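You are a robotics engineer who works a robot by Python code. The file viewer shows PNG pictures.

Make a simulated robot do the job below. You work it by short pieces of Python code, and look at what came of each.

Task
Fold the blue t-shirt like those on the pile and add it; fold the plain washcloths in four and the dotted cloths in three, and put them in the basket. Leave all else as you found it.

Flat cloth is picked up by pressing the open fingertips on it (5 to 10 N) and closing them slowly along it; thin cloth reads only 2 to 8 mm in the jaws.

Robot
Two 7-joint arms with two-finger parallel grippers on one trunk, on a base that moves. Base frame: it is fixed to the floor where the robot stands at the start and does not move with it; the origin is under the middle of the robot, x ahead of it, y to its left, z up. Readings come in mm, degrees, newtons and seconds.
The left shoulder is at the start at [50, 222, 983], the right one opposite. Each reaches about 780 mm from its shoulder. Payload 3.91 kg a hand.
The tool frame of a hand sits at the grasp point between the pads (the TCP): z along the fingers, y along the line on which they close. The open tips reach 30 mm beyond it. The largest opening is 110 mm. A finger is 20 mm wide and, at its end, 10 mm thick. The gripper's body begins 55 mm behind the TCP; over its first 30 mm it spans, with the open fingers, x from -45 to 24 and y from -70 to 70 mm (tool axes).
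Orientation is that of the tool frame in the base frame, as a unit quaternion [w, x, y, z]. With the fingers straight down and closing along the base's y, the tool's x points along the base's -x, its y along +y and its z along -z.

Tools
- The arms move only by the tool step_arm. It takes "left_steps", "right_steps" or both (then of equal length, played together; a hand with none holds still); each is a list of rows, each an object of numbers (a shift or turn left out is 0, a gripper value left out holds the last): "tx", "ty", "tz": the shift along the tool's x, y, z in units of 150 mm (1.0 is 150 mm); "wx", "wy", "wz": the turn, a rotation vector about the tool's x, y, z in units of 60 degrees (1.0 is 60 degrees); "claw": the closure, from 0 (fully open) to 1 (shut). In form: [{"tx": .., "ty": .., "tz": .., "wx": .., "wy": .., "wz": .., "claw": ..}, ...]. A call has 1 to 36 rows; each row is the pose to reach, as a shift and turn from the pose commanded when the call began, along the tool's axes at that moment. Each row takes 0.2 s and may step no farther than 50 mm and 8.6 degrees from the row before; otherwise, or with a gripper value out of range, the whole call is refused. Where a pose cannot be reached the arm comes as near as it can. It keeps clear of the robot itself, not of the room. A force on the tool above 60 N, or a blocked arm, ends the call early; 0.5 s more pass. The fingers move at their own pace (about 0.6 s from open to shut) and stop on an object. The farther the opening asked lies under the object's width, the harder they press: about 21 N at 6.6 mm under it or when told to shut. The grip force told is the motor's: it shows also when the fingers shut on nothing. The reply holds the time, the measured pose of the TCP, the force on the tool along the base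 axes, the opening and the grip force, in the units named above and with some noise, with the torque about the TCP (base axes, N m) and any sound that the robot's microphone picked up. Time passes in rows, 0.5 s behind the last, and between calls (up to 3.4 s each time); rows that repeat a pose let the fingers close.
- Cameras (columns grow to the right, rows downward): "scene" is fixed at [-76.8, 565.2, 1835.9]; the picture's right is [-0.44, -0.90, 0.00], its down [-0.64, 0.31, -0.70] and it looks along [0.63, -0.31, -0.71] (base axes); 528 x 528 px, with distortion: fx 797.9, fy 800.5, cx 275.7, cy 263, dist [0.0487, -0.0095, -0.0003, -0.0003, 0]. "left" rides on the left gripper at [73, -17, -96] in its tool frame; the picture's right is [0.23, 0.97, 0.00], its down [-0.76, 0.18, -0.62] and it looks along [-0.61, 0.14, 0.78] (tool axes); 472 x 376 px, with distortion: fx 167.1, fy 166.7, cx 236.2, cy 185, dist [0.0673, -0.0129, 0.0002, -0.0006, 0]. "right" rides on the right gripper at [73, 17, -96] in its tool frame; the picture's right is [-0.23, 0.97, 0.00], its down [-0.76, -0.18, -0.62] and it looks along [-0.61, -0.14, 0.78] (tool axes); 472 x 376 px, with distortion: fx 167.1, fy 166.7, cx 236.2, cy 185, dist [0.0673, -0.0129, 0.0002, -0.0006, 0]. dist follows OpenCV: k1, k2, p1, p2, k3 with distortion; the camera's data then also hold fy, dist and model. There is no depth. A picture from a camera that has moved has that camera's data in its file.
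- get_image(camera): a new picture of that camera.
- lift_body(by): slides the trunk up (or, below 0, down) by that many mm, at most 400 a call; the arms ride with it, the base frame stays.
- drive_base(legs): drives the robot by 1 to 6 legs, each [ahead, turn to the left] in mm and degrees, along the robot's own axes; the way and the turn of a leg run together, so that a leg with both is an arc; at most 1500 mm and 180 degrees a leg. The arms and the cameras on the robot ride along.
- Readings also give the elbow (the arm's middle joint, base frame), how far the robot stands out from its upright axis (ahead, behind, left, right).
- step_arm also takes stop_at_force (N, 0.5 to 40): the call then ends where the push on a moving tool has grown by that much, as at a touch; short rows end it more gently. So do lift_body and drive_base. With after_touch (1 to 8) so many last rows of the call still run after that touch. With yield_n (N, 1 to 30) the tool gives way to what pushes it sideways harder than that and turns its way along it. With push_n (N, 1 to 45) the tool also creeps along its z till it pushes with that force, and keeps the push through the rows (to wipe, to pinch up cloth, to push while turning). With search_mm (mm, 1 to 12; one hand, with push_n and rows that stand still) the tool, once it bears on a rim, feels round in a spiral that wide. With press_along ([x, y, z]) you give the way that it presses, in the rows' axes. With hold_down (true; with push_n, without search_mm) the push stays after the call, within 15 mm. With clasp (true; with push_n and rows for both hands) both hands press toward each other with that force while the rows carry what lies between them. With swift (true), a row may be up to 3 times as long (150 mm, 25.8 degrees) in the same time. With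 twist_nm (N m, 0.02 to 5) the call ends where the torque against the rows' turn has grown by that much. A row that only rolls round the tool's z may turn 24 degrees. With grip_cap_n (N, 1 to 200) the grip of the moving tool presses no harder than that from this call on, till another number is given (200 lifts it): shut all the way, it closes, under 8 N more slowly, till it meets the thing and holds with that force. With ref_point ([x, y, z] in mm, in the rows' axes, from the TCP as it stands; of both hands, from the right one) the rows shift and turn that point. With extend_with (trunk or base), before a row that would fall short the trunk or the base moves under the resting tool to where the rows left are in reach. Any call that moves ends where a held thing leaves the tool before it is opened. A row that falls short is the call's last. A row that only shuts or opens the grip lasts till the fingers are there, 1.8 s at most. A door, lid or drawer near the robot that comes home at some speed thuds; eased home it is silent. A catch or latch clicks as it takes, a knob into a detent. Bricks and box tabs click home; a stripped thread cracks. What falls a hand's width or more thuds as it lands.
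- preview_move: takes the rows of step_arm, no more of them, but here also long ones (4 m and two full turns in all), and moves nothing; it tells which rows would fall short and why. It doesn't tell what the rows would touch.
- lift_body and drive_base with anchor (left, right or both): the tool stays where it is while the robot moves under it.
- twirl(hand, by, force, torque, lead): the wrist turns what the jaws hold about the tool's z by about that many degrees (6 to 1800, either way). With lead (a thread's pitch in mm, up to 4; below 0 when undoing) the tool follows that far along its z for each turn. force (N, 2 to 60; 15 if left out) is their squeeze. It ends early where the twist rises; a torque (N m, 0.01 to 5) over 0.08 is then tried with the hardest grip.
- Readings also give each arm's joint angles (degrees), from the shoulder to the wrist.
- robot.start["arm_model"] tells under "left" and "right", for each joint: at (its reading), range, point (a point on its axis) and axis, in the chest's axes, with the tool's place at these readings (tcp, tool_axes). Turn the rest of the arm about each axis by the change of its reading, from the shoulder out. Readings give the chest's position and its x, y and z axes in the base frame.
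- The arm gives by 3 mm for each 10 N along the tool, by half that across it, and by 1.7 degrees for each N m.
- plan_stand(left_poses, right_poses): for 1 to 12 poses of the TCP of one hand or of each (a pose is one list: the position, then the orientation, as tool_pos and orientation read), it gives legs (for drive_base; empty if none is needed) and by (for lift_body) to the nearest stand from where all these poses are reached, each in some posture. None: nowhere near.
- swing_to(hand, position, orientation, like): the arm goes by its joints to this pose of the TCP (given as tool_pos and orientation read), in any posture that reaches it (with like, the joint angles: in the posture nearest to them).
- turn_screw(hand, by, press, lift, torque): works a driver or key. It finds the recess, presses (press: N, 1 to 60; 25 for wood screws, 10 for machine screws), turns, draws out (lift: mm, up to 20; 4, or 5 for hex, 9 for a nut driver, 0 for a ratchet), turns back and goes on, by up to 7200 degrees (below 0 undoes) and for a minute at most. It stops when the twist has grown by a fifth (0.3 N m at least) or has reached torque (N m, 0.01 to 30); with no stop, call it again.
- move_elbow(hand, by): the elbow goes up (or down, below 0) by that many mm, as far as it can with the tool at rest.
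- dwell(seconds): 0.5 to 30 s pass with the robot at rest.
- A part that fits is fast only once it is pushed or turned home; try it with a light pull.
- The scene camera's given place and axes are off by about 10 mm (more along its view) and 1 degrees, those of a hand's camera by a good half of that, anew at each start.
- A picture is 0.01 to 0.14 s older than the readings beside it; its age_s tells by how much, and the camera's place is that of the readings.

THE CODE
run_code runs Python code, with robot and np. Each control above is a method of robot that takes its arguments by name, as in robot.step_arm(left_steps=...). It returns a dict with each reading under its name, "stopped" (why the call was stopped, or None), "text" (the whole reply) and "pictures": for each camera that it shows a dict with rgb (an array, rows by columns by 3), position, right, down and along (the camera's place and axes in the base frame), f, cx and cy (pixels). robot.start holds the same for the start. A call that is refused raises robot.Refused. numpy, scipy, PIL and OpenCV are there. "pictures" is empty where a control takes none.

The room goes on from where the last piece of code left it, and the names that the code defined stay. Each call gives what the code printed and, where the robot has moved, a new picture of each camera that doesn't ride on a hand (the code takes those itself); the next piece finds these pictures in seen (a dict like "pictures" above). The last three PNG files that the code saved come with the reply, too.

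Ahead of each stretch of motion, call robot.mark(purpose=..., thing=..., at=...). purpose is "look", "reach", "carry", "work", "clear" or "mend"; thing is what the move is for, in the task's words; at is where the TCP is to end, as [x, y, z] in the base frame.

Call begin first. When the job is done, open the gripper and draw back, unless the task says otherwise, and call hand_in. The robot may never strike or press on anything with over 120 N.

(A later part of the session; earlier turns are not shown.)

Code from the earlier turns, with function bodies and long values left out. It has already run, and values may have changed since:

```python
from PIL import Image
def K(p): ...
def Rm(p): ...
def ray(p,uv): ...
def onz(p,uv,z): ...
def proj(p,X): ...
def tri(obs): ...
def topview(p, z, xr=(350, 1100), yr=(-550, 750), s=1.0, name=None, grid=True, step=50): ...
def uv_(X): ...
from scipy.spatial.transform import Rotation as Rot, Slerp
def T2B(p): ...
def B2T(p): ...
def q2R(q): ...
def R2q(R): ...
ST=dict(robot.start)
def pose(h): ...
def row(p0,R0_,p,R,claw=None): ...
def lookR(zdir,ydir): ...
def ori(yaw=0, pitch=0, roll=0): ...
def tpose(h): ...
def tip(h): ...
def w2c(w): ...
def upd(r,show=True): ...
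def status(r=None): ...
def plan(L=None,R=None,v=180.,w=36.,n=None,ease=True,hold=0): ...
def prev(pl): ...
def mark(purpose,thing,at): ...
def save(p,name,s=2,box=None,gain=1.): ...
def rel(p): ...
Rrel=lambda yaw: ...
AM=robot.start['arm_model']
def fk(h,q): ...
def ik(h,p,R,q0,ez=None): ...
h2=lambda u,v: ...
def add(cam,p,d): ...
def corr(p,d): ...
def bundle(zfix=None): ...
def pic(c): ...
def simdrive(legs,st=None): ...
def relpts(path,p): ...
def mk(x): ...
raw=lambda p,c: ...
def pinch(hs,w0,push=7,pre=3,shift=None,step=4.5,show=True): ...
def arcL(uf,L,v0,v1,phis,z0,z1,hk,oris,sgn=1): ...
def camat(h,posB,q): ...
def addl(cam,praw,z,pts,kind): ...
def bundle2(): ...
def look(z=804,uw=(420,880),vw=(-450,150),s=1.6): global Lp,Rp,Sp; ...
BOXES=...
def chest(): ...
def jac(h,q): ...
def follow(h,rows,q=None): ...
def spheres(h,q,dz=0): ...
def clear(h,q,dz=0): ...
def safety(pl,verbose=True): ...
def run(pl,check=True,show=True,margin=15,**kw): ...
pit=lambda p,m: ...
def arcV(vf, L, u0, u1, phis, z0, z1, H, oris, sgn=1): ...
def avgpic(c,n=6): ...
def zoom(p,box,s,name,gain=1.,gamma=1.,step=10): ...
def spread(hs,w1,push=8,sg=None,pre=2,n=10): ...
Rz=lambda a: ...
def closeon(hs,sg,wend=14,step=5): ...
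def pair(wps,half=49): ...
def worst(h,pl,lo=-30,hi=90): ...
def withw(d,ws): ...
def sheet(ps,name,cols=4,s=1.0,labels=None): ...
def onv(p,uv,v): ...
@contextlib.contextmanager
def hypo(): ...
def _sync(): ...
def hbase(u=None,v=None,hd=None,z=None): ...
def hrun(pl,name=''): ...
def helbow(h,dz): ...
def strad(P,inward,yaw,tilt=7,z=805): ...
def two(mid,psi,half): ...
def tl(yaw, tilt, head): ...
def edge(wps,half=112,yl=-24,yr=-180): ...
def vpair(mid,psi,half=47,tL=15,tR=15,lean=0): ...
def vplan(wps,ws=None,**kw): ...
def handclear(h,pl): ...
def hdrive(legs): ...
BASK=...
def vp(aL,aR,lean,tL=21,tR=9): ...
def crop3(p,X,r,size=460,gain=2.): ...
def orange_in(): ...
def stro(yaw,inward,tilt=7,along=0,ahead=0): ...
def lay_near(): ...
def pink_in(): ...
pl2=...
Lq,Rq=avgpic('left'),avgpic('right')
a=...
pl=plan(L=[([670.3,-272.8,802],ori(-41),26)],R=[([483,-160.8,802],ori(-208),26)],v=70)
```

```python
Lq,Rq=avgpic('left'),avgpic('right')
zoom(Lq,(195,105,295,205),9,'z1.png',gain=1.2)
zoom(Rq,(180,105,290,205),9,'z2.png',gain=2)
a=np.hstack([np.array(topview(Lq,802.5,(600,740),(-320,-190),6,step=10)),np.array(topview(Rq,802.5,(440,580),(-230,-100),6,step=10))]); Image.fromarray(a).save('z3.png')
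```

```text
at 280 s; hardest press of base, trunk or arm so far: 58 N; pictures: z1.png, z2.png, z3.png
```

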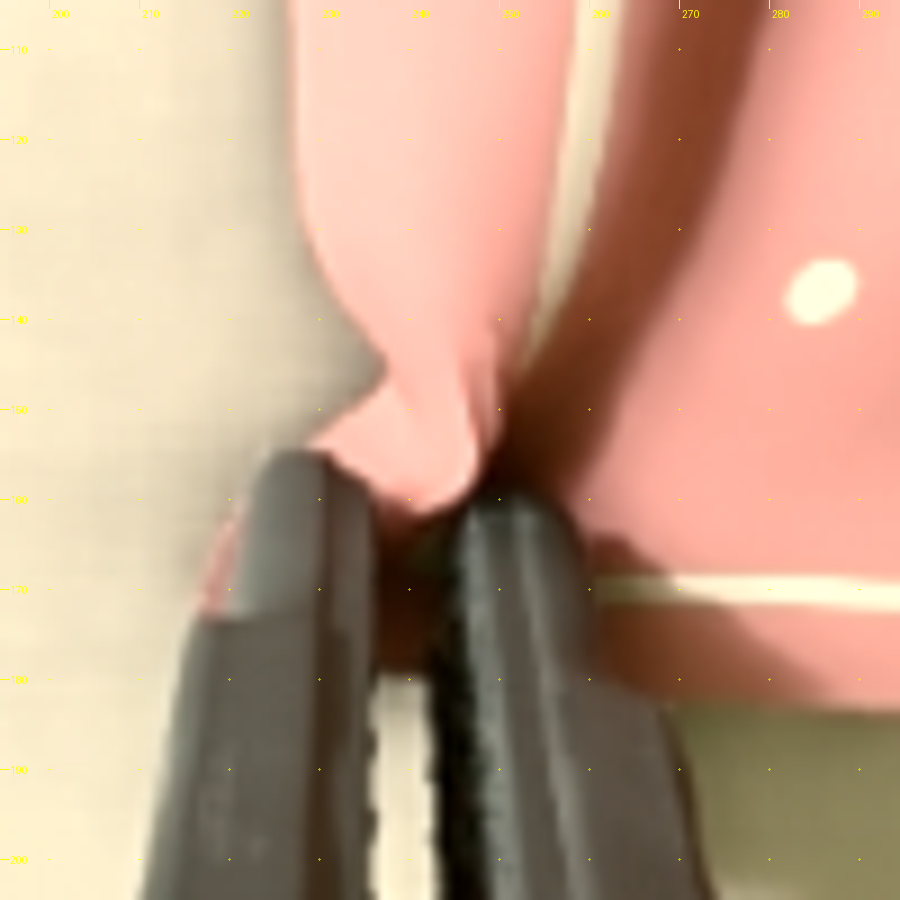

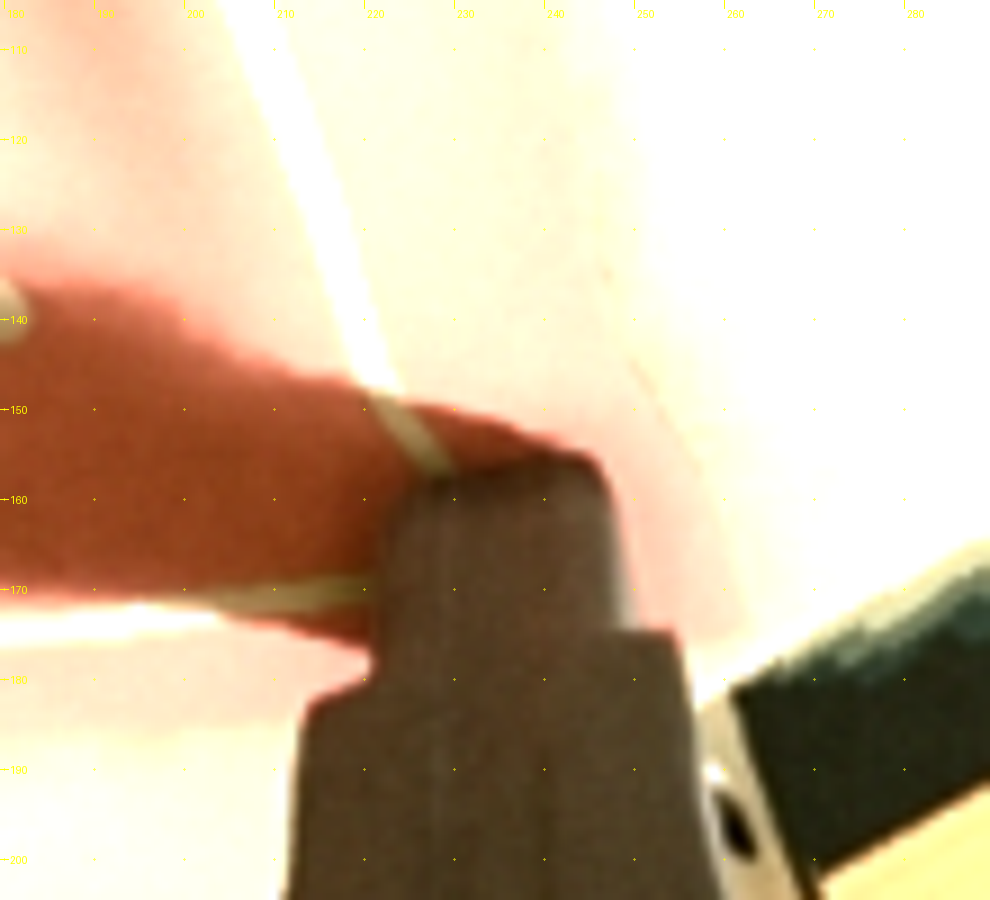

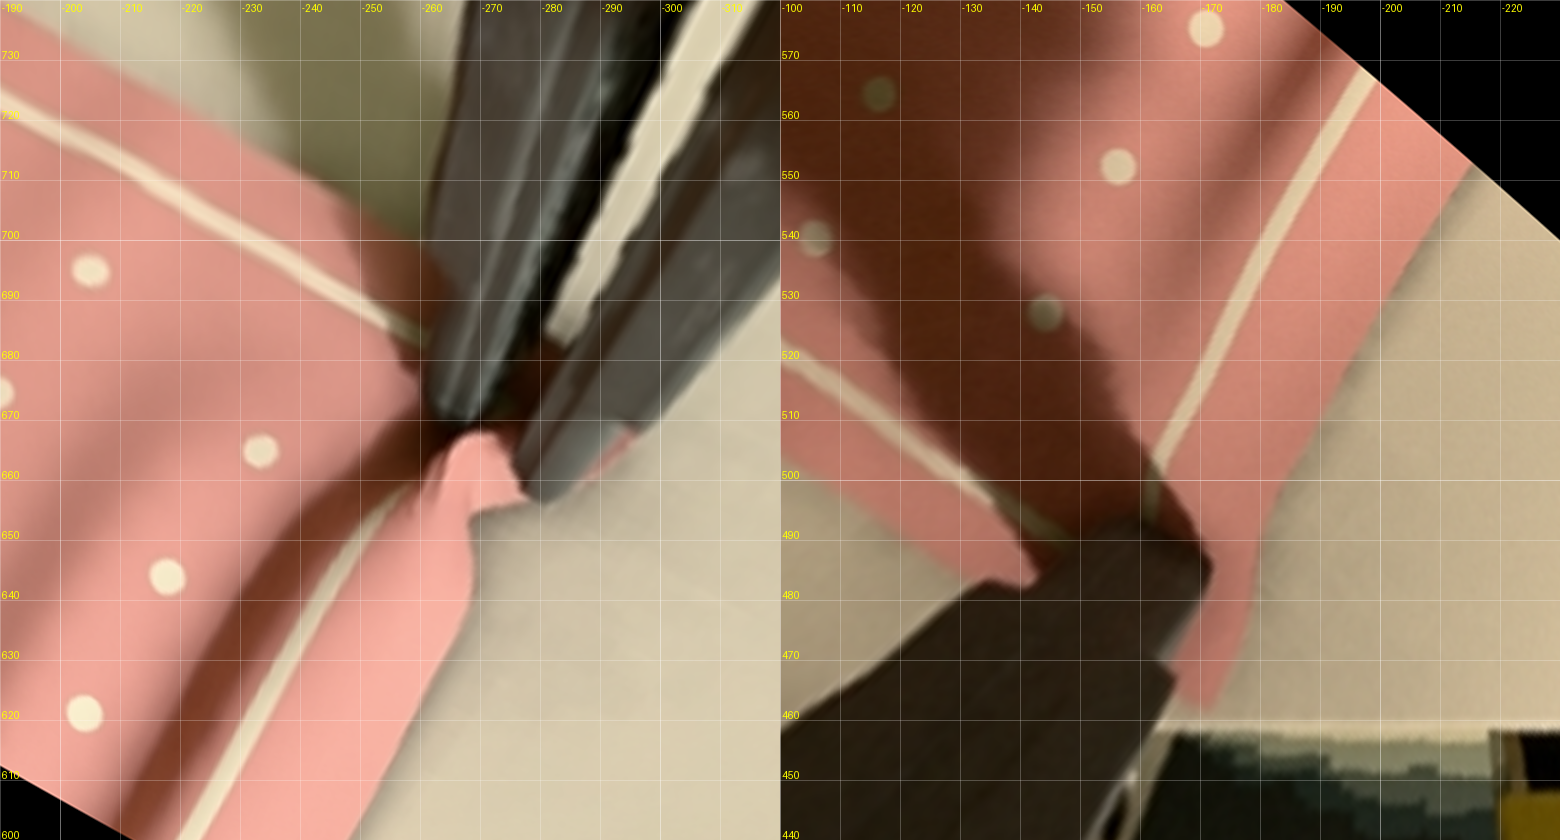

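```python
mark('mend','pink dotted cloth',[492,-149,832])
pl=plan(L=[([671,-273,806],None,12),([676,-264.6,814],ori(-41),44)],R=[([483.3,-160.4,807],None,8),([492,-149,814],ori(-209),44)],v=50)
run(pl)
Lq,Rq=avgpic('left'),avgpic('right')
a=np.hstack([np.array(topview(Lq,802.5,(600,740),(-320,-190),6,step=10)),np.array(topview(Rq,802.5,(440,580),(-230,-100),6,step=10))]); Image.fromarray(a).save('z3.png')
```

```text
left end elbow [ 547.  -17. 1108.] q [ 63. -13. -93.  50.  68. -77.  25.] ['shelf:elbow 59 (row 4)']
  right end elbow [ 570. -410. 1131.] q [  71.   10. -115.  112. -120.   72.  139.] []
left tip [ 676.2 -264.4  810.9] z [ 0.  0. -1.] y [0.66 0.75 0.  ] F [1.0, 0.9, 0.5] w 44.0 g 0.1 elb [ 546.  -19. 1107.] q [63.1, -13.6, -92.6, 49.2, 67.1, -76.5, 24.9]
right tip [ 492.3 -149.1  811.6] z [-0. -0. -1.] y [-0.48 -0.88  0.  ] F [0.1, 0.1, 0.8] w 43.9 g 0.0 elb [ 570. -410. 1129.] q [70.4, 10.4, -115.0, 111.1, -119.4, 72.2, 138.6]
t 281.3 base [ 243. -150.] 0.2 chest [ 243. -152. 1236.]
{"left joints allow a turn about the tool's z of": [200.0, -150.0], "right joints allow a turn about the tool's z of": [80.0, -330.0], 'hardest press of base, trunk or arm so far': '58 N'}
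at 281 s; hardest press of base, trunk or arm so far: 58 N; pictures: scene, z3.png
```

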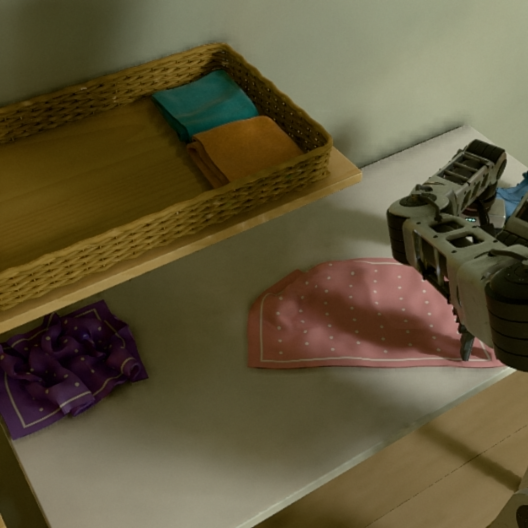

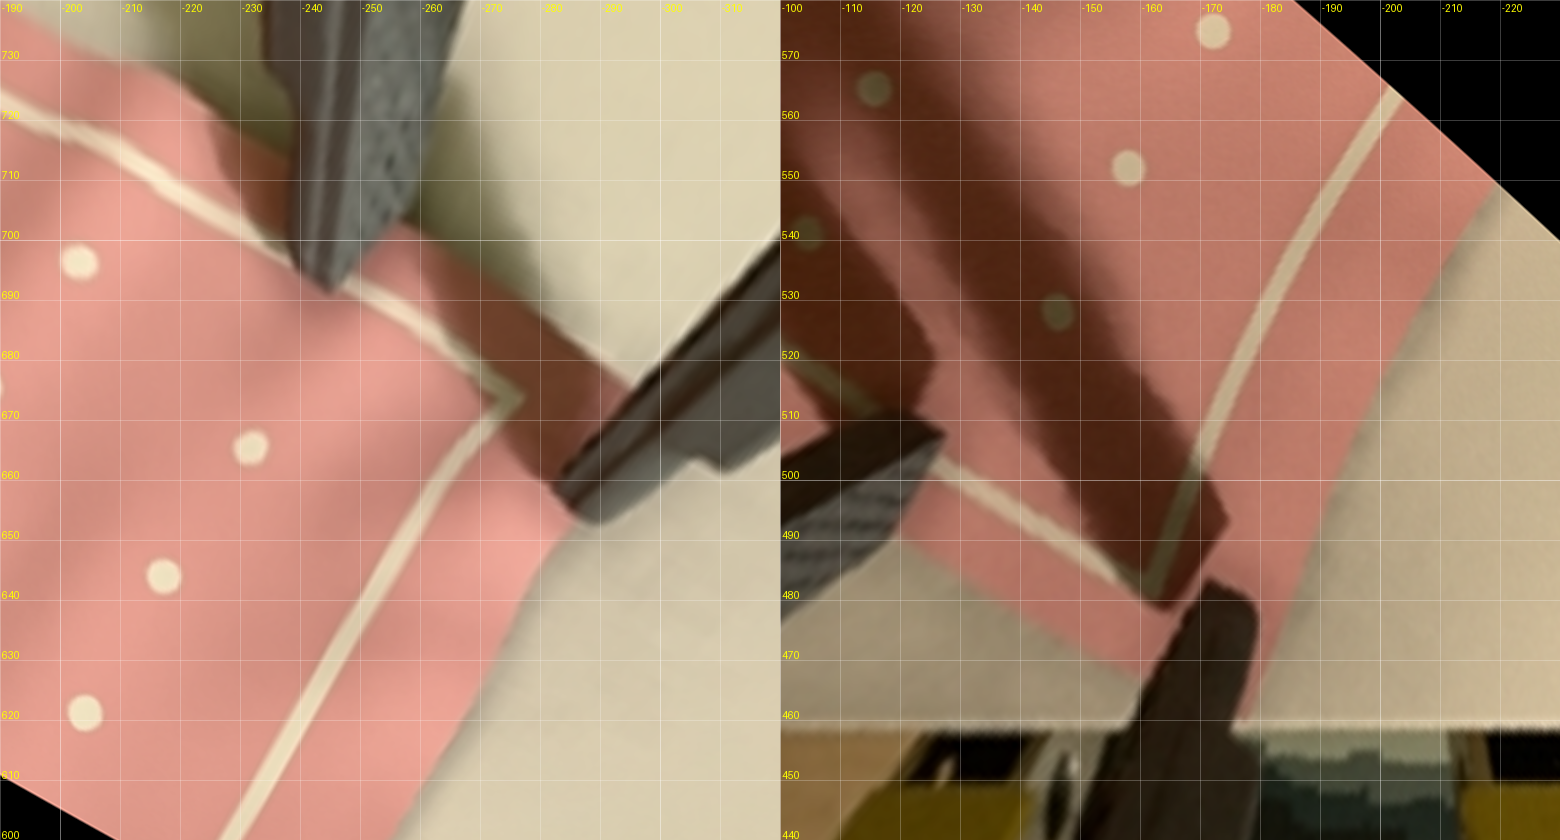

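```python
pl=plan(L=[([678.7,-266.3,802],ori(-38),44)],R=[([488,-153,802],ori(-209),44)],v=50)
run(pl,show=False)
pinch(['left','right'],44,push=8,pre=2)
look(0)
```

```text
left end elbow [ 542.  -26. 1103.] q [ 62. -15. -92.  46.  67. -75.  26.] ['shelf:elbow 61 (row 1)']
  right end elbow [ 567. -412. 1123.] q [  69.   11. -116.  111. -121.   72.  140.] []
left tip [ 678.2 -267.2  800.8] z [-0. -0. -1.] y [ 0.62  0.79 -0.  ] F [-0.2, 2.4, 7.8] w 2.6 g 20.8 elb [ 541.  -28. 1102.] q [61.8, -15.4, -92.0, 44.7, 66.7, -75.1, 25.5]
right tip [ 487.7 -153.   801.5] z [-0. -0. -1.] y [-0.49 -0.87  0.  ] F [0.6, 0.5, 7.3] w 2.5 g 21.1 elb [ 566. -411. 1121.] q [68.9, 10.7, -116.0, 110.8, -121.5, 71.9, 139.5]
t 286.7 base [ 243. -150.] 0.2 chest [ 242. -152. 1236.]
{"left joints allow a turn about the tool's z of": [200.0, -150.0], "right joints allow a turn about the tool's z of": [70.0, -330.0], 'hardest press of base, trunk or arm so far': '58 N'}
at 287 s; hardest press of base, trunk or arm so far: 58 N; pictures: scene, hands.png
```

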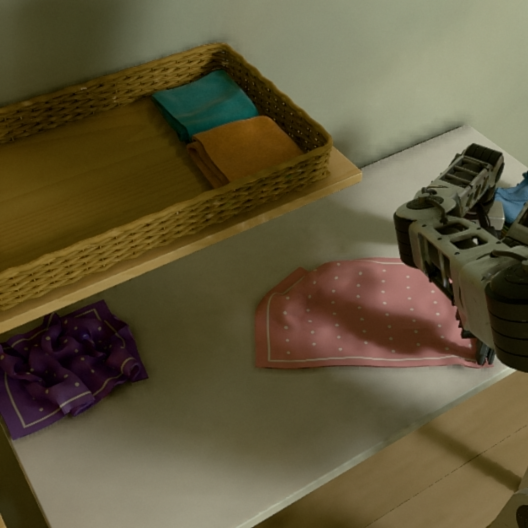

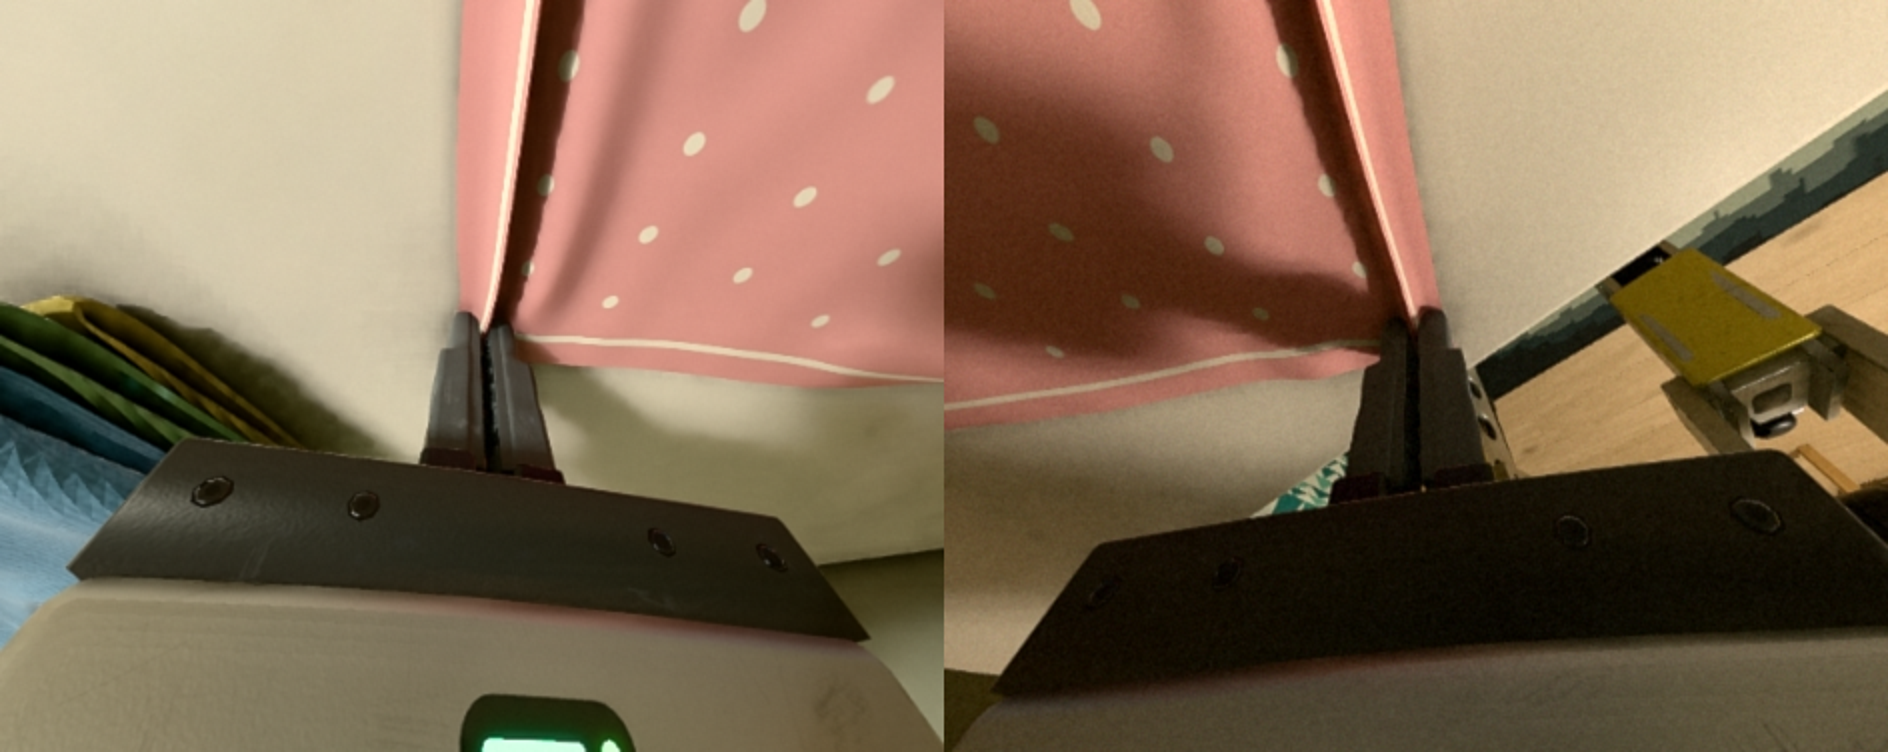

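```python
def edge2(wps,half=111):
    L=[];R=[]
    for m,psi,pit,dl in wps:
        a,b=two(m,psi,half); L.append((a,tl(psi+dl,pit,0))); R.append((b,tl(psi-180,pit,0)))
    return dict(L=L,R=R)
LIFT=[((587,-208,870),-25,0,-5),((605,-205,990),5,3,-3),((660,-208,1120),45,14,-10),((765,-220,1215),90,30,-20)]
LAY=[((772,-220,1180),90,28,-20),((735,-220,1135),90,24,-20),((610,-220,1018),90,8,-24),((492,-220,908),90,-12,-24)]
F1=[((520,-220,895),90,-12,-24),((565,-220,855),90,-8,-22),((595,-220,810),90,0,-18)]
pl=plan(**edge2(LIFT),v=220,w=40); prev(pl)
with hypo():
    hrun(pl,'lift')
    pl2=plan(**edge2(LAY),v=160);print(worst('left',pl2));hrun(pl2,'lay')
    hrun(plan(**edge2(F1),v=140),'F1')
    hrun(plan(**edge2([((640,-220,850),90,0,-10),((735,-220,835),90,0,0),((744,-220,802),90,0,0)]),v=140),'to F2')
    hrun(plan(**edge2([((725,-220,850),90,12,-10),((635,-220,905),90,25,-20),((550,-220,860),90,36,-24),((520,-220,815),90,42,-24)]),v=140),'F2')
```

```text
rows 18 | every row is in reach
-- lift rows 18
  left end elbow [ 581.  134. 1267.] q [  94.   16.  -63.   91.   64. -108.  135.] ['shelf:fore 25 (row 4)', 'basketfront:fore 18 (row 7)']
  right end elbow [ 504. -565. 1326.] q [113.  44. -87. 101. -96.  89. -32.] []
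   ! right err 0 margins [56. 34. 32.  4. 44. 20. 33.]
[59, 49, 44, 42, 43, 44, 48, 47, 49, 51, 51, 51, 54, 54, 53]
-- lay rows 15
  left end elbow [ 517.  174. 1071.] q [  53.   24.  -78.  121.   71. -102.  158.] ['shelf:elbow 48 (row 8)', 'basketfront:elbow 43 (row 5)']
  right end elbow [ 481. -603. 1201.] q [  81.   54. -107.  132.  -99.   78.  -11.] []
-- F1 rows 7
  left end elbow [ 510.  166. 1057.] q [ 50.  22. -83. 100.  52. -87. 148.] ['shelf:fore 62 (row 4)']
  right end elbow [ 504. -571. 1162.] q [  72.   45. -111.  110. -115.   64.  -17.] []
-- to F2 rows 8
  left end elbow [ 545.   92. 1080.] q [ 57.   8. -76.  58.  58. -80. 139.] ['shelf:fore -3 (row 6)', 'basketfront:fore 28 (row 6)']
  right end elbow [ 549. -500. 1152.] q [  73.   29. -105.   70.  -97.   64.  -45.] []
-- F2 rows 13
  left end elbow [ 454.  167. 1005.] q [  36.   23. -108.  121.  -13. -101.  171.] ['shelf:fore 7 (row 2)', 'basketfront:fore 38 (row 2)', 'table:hand 53 (row 13)']
  right end elbow [ 471. -605. 1177.] q [  74.   54. -114.  140. -152.   76.    9.] []
   ! left err 0 margins [102.  33.  39.  17. 107.  13.   1.]
   ! right err 99 margins [ 88.  54.  33.   4.  12.  37. 130.]
at 287 s; hardest press of base, trunk or arm so far: 58 N; pictures: scene
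```

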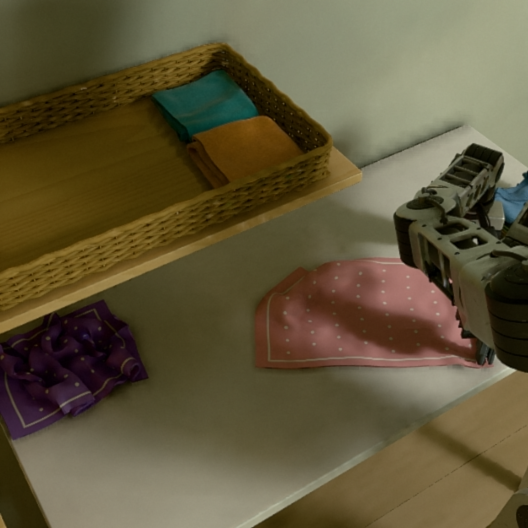

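```python
import inspect
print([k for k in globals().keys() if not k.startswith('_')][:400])
status()
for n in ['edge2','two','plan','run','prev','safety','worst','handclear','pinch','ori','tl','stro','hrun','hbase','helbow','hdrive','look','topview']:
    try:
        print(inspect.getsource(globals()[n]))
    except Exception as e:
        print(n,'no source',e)
print(LIFT,LAY,F1)
```

```text
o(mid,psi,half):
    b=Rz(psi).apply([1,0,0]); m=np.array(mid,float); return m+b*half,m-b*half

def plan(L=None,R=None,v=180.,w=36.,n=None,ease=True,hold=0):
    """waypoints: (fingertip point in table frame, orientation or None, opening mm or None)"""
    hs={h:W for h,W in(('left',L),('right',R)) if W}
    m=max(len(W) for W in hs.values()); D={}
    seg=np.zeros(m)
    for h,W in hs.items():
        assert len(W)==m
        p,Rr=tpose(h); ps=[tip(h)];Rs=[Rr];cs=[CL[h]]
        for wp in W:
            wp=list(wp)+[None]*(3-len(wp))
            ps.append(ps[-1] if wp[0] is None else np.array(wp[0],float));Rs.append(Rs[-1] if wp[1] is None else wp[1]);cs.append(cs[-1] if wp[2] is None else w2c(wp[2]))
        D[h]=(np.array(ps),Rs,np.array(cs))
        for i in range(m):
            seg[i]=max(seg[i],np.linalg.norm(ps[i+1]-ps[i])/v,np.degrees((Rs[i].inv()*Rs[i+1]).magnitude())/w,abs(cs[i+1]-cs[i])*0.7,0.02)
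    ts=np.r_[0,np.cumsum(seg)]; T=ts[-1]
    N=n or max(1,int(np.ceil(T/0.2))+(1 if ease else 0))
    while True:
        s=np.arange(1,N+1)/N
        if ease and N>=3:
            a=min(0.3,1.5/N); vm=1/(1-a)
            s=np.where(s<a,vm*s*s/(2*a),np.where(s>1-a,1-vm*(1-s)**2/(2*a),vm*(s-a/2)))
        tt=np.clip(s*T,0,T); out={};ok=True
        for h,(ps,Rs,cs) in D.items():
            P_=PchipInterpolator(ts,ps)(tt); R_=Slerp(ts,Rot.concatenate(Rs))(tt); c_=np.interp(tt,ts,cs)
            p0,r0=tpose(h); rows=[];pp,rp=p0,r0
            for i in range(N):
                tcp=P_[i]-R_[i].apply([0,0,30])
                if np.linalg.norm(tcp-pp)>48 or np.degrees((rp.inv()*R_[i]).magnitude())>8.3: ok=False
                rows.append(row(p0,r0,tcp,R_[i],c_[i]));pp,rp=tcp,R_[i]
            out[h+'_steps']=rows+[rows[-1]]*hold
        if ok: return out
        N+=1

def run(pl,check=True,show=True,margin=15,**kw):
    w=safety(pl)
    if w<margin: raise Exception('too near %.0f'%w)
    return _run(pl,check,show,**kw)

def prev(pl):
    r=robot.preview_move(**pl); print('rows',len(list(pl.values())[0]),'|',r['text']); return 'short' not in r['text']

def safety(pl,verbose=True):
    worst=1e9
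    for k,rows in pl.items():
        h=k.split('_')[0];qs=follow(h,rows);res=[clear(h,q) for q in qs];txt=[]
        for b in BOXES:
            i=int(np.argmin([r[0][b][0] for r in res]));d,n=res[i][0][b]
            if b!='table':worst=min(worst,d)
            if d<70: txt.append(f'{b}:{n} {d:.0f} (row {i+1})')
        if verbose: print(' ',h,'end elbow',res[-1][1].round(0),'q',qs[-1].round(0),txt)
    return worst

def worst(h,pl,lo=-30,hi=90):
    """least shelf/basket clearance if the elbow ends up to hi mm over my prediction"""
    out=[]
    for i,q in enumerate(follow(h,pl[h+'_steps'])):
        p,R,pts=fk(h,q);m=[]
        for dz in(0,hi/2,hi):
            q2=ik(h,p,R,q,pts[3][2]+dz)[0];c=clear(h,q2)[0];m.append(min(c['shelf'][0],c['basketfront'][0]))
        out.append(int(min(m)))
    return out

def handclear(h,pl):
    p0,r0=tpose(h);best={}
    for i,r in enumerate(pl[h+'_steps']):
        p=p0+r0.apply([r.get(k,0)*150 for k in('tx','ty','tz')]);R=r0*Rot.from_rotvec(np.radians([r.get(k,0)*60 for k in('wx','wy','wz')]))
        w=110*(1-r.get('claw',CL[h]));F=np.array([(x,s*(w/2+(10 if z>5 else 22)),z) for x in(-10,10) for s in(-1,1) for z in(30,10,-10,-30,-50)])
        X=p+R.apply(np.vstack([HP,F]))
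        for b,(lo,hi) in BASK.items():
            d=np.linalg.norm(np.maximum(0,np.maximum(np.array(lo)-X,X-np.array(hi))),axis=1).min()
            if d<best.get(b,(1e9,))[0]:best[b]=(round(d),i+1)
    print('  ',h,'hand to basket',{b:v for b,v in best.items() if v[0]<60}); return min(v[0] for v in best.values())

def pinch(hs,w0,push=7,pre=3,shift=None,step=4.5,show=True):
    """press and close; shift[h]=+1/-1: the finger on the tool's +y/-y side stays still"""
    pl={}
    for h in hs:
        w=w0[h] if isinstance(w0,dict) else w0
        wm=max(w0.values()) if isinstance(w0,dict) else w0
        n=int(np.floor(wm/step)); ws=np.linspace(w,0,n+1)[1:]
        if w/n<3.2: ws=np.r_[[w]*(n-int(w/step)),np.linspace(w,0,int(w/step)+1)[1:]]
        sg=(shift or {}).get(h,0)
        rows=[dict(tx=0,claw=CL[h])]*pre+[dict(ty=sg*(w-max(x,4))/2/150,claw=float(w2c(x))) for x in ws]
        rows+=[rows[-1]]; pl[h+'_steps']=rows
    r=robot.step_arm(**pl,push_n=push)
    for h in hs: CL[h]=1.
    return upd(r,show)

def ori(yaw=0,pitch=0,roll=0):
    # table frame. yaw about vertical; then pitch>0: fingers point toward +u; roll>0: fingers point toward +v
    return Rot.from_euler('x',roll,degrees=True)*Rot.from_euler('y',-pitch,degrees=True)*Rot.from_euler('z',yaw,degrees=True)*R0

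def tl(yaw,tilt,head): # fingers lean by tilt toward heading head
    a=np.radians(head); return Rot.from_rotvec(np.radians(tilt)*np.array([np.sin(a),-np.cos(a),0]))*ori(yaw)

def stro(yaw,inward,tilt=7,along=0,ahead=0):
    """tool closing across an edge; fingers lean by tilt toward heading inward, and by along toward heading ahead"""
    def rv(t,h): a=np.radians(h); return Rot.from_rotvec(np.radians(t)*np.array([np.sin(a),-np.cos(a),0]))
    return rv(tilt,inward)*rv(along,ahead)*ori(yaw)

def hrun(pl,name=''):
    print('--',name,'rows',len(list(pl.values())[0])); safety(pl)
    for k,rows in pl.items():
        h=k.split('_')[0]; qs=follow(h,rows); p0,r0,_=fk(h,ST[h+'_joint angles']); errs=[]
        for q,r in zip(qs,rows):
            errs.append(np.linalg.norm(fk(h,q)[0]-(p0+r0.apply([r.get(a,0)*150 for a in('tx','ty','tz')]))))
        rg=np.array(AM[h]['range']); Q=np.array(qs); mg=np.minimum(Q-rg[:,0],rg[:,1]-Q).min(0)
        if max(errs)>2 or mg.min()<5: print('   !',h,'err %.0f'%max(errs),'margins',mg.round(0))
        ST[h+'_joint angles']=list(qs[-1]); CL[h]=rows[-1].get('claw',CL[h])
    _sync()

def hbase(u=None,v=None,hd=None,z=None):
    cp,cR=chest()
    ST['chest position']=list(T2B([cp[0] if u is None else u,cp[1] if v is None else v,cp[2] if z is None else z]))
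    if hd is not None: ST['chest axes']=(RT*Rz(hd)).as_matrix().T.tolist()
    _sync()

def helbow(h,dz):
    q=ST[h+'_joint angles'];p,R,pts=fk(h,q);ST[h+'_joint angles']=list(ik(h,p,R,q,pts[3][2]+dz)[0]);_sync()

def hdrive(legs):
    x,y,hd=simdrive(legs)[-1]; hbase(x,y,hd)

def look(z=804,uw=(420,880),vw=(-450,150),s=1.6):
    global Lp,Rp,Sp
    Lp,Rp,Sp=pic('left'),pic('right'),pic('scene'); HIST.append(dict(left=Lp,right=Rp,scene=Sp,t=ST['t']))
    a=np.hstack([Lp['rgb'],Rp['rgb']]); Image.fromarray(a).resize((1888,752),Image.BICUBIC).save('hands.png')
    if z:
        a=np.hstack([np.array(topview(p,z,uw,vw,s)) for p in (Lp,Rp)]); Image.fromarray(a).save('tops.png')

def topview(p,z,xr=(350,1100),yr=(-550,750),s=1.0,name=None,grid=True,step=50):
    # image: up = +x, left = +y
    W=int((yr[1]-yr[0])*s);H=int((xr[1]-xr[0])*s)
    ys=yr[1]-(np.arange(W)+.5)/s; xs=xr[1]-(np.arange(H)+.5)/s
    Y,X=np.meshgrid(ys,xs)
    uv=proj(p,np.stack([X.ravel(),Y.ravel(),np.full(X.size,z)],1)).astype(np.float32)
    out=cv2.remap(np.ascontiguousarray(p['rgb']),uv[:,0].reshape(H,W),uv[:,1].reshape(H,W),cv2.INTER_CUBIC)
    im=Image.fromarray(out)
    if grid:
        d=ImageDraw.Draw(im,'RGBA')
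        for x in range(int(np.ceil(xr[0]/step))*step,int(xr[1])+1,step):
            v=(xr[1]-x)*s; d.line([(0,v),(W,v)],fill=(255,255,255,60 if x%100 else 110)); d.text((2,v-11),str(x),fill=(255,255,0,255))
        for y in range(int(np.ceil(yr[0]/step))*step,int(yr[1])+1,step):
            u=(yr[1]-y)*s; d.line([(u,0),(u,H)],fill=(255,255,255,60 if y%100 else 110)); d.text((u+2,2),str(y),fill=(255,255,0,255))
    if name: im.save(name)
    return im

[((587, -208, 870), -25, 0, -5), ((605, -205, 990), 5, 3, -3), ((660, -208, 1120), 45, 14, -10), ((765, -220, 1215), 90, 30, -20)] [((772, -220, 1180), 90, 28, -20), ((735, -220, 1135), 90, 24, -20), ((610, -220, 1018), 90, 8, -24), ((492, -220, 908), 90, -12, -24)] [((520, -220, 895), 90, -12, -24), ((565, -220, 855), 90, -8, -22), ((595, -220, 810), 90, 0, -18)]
at 287 s; hardest press of base, trunk or arm so far: 58 N; pictures: none, as the robot has not moved
```

```python
status()
print(BOXES,BASK)
look(804,(420,900),(-550,250),1.1)
Image.fromarray(Sp['rgb']).resize((1056,1056),Image.BICUBIC).save('scene.png')
```

```text
left tip [ 678.2 -267.2  800.8] z [-0. -0. -1.] y [ 0.62  0.79 -0.  ] F [-0.2, 2.4, 7.8] w 2.6 g 20.8 elb [ 541.  -28. 1102.] q [61.8, -15.4, -92.0, 44.7, 66.7, -75.1, 25.5]
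right tip [ 487.7 -153.   801.5] z [-0. -0. -1.] y [-0.49 -0.87  0.  ] F [0.6, 0.5, 7.3] w 2.5 g 21.1 elb [ 566. -411. 1121.] q [68.9, 10.7, -116.0, 110.8, -121.5, 71.9, 139.5]
t 286.7 base [ 243. -150.] 0.2 chest [ 242. -152. 1236.]
{'shelf': ([668, -20, 1100], [995, 720, 1121]), 'basketfront': ([680, 15, 1120], [700, 680, 1190]), 'wall': ([990, -900, 0], [1100, 900, 2500]), 'table': ([457, -570, 780], [990, 560, 801])} {'front': ([678, 17, 1120], [694, 560, 1181]), 'right': ([679, 16, 1120], [1000, 30, 1181]), 'far': ([982, 17, 1120], [1000, 560, 1181]), 'left': ([679, 520, 1120], [1000, 540, 1181])}
at 287 s; hardest press of base, trunk or arm so far: 58 N; pictures: hands.png, tops.png, scene.png
```

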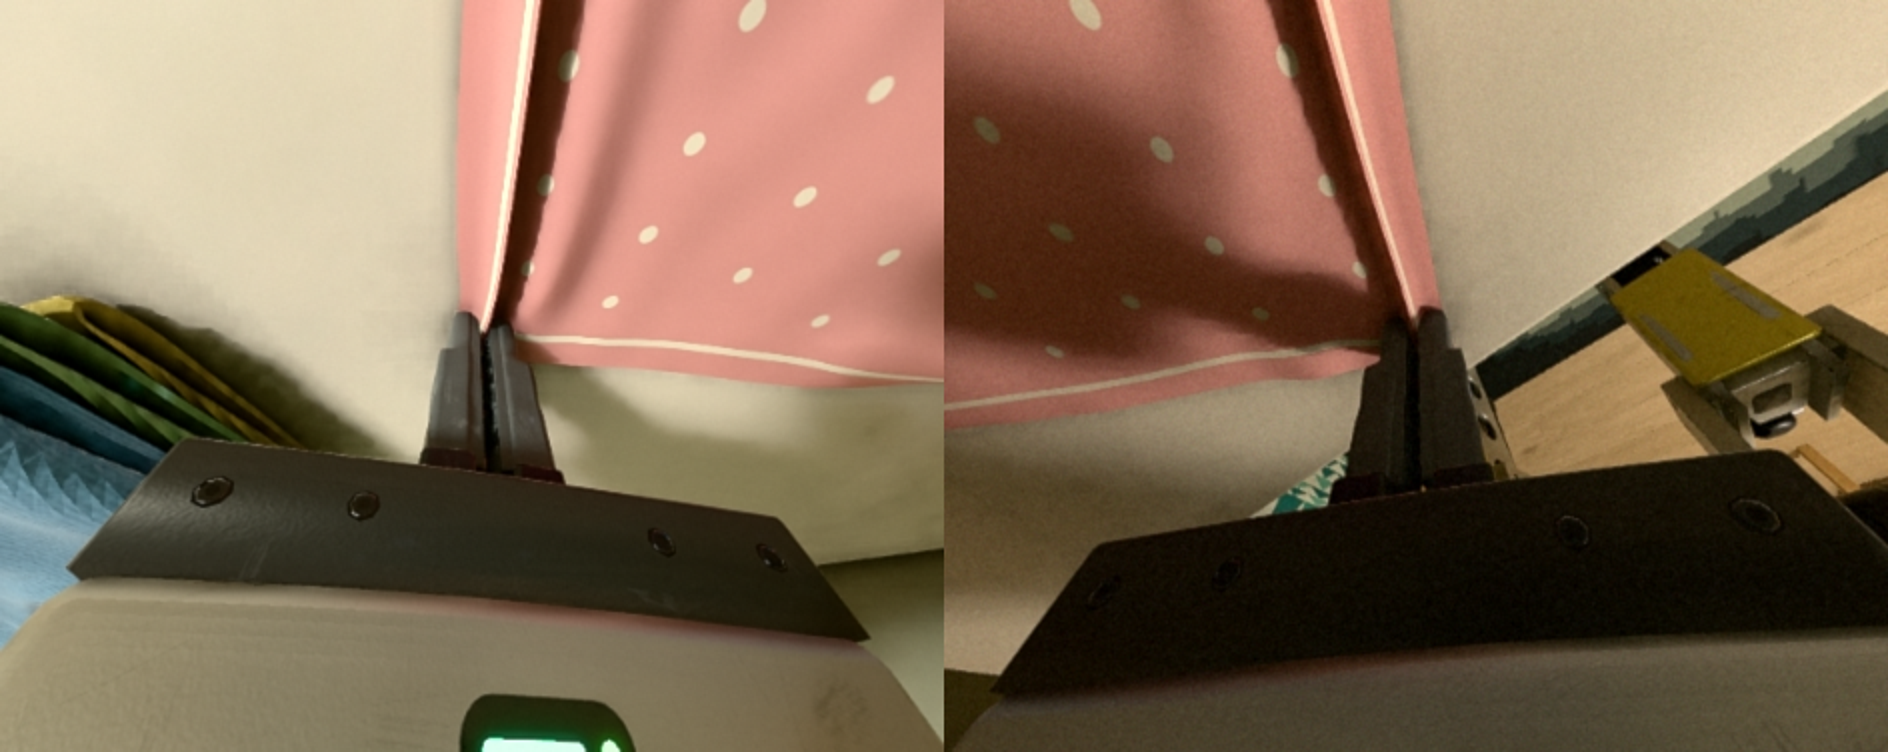

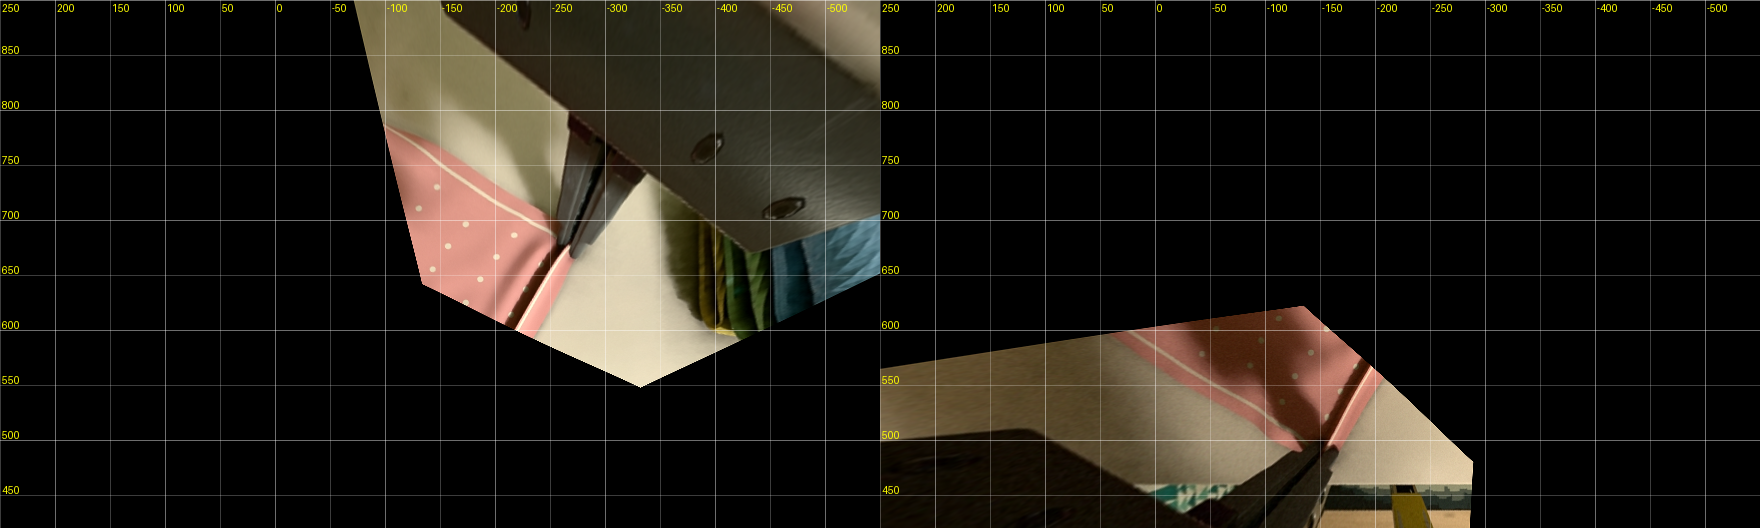

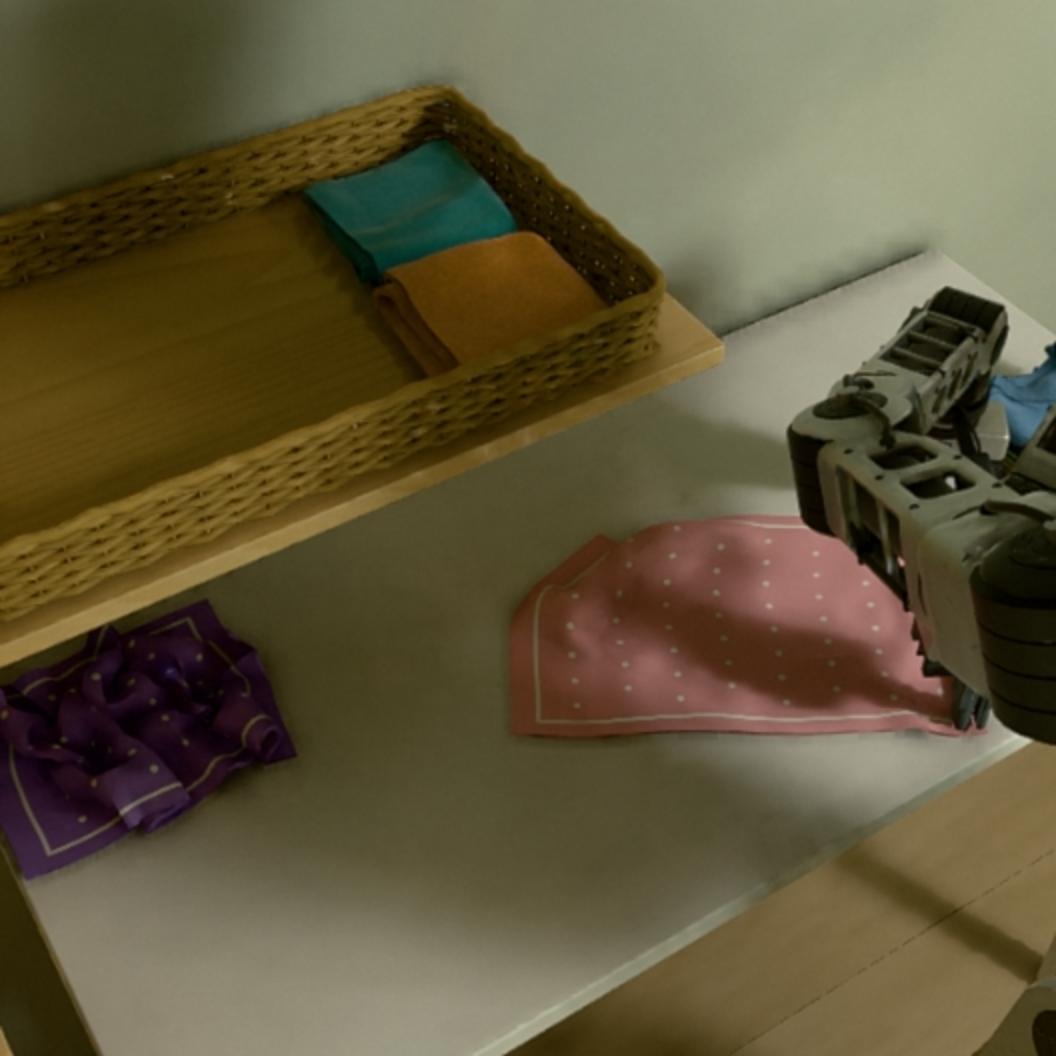

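```python
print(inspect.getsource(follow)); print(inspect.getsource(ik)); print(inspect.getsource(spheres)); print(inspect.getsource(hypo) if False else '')
p,R,pts=fk('left',ST['left_joint angles']); print(np.round(pts),p.round())
print(AM['left']['range'],AM['right']['range'])
```

```text
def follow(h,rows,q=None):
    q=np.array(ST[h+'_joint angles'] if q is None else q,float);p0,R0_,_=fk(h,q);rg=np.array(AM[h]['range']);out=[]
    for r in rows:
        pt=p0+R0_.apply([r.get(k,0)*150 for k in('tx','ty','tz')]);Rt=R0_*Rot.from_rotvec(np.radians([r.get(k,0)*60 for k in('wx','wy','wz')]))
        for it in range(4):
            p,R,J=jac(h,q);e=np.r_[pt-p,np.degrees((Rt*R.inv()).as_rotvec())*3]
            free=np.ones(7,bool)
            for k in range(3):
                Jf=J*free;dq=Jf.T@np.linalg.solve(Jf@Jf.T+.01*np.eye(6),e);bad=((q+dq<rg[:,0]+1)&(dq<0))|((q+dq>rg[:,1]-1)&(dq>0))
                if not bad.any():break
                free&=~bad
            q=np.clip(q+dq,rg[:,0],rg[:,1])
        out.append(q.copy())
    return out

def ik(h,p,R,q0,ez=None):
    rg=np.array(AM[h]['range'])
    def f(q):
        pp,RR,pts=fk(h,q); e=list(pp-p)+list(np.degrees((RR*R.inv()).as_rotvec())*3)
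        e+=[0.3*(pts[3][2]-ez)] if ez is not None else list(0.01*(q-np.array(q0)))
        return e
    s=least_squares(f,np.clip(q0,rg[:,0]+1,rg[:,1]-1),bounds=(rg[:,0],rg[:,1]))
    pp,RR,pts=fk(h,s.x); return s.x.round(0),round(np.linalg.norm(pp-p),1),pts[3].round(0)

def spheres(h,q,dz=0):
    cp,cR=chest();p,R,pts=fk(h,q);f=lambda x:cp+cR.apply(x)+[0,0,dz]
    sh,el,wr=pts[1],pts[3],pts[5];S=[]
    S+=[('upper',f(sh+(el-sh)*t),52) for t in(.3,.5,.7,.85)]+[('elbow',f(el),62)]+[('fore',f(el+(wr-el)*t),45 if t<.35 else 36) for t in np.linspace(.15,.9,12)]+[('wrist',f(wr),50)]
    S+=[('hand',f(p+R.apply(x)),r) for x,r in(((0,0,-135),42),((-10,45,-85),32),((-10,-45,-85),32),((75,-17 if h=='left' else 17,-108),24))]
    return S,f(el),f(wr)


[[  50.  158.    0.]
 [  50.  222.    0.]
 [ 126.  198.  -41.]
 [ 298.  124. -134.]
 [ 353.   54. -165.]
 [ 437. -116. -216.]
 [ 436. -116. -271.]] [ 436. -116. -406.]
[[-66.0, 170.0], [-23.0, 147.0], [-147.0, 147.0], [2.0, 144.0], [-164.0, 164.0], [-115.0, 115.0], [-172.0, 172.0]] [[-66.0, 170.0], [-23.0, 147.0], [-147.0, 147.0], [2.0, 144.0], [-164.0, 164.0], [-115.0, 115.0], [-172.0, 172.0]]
at 287 s; hardest press of base, trunk or arm so far: 58 N; pictures: none, as the robot has not moved
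```

```python
import io,contextlib
def simF2(ufar=775,vm=-220,lyaw=70,ryaw=-90,pitch=38,dbase=0,z=None,de=(0,0),rollL=0,rollR=0,verbose=True):
    def O(yaw,p,roll): return Rot.from_euler('x',roll,degrees=True)*tl(yaw,p,0)
    with hypo():
        with contextlib.redirect_stdout(io.StringIO()):
            d=ufar-775
            sh=lambda W:[((m[0]+d,vm,m[2]),a,b,c) for m,a,b,c in W]
            hrun(plan(**edge2(LIFT)),'lift'); hrun(plan(**edge2(sh(LAY))),'lay'); hrun(plan(**edge2(sh(F1))),'f1')
            hrun(plan(L=[((640+d,vm+111,850),None,44)],R=[((640+d,vm-111,850),None,44)]),'up')
        if dbase or z:
            pl_,pr_=[tpose(h) for h in('left','right')]
            cp,_=chest(); hbase(u=cp[0]+dbase,z=z)
        if de[0]: helbow('left',de[0])
        if de[1]: helbow('right',de[1])
        ug=ufar-31
        hrun(plan(L=[((ug,vm+111,850),O(lyaw,0,rollL),44),((ug,vm+111,802),None,44)],R=[((ug,vm-111,850),O(ryaw,0,rollR),44),((ug,vm-111,802),None,44)]),'grasp')
        uc=ufar-138; r=95
        L=[];R=[]
        for a,f in((35,.15),(70,.4),(110,.7),(150,.9),(172,1)):
            u=uc+r*np.cos(np.radians(a)); zz=803+r*np.sin(np.radians(a))
            L.append(((u,vm+111,zz),O(lyaw,pitch*f,rollL)));R.append(((u,vm-111,zz),O(ryaw,pitch*f,rollR)))
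        hrun(plan(L=L,R=R),'fold')
        hrun(plan(L=[((uc-r-45,vm+111,830),None,30)],R=[((uc-r-45,vm-111,830),None,30)]),'release')
simF2()
print('=====');simF2(de=(-60,0),dbase=-40)
```

```text
-- grasp rows 6
  left end elbow [ 548.   93. 1086.] q [ 59.   8. -79.  58.  60. -79. 120.] ['shelf:fore -18 (row 4)', 'basketfront:fore 13 (row 4)']
  right end elbow [ 549. -500. 1152.] q [  73.   29. -105.   70.  -97.   64.  -45.] []
-- fold rows 9
  left end elbow [ 456.  175. 1010.] q [  37.   24. -102.  120.   -6.  -97.  170.] ['shelf:fore -4 (row 2)', 'basketfront:fore 27 (row 2)', 'table:hand 51 (row 9)']
  right end elbow [ 476. -598. 1164.] q [  71.   52. -116.  135. -154.   74.   10.] []
   ! left err 0 margins [103.  33.  45.  18. 104.  15.   2.]
   ! right err 58 margins [ 87.  54.  31.   7.  10.  37. 130.]
-- release rows 4
  left end elbow [440. 169. 997.] q [  33.   23. -105.  126.  -11. -105.  171.] ['table:hand 55 (row 1)']
  right end elbow [ 464. -595. 1132.] q [  61.   51. -120.  139. -163.   80.   16.] []
   ! left err 0 margins [ 99.  46.  42.  18. 153.  10.   1.]
   ! right err 5 margins [100.  74.  27.   5.   1.  35. 156.]
=====
-- grasp rows 8
  left end elbow [ 503.   40. 1079.] q [ 56.  -3. -58.  39.  44. -81. 105.] ['shelf:fore 3 (row 5)', 'basketfront:fore 42 (row 5)']
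  right end elbow [ 521. -467. 1145.] q [  72.   22. -102.   55.  -93.   65.  -54.] []
-- fold rows 9
  left end elbow [381. 178. 990.] q [ 27.  25. -85. 117.  -9. -91. 155.] ['shelf:fore 17 (row 2)', 'basketfront:fore 56 (row 2)', 'table:hand 51 (row 9)']
  right end elbow [ 446. -593. 1175.] q [  75.   51. -115.  130. -149.   71.    6.] []
   ! right err 59 margins [ 86.  48.  32.  14.  15.  43. 121.]
-- release rows 4
  left end elbow [364. 179. 982.] q [ 24.  25. -89. 123. -14. -97. 157.] ['table:hand 55 (row 1)']
  right end elbow [ 487. -554. 1194.] q [  83.   40. -142.  135. -163.   70.   33.] []
   ! right err 0 margins [ 87.  63.   5.   9.   1.  40. 139.]
at 287 s; hardest press of base, trunk or arm so far: 58 N; pictures: none, as the robot has not moved
```

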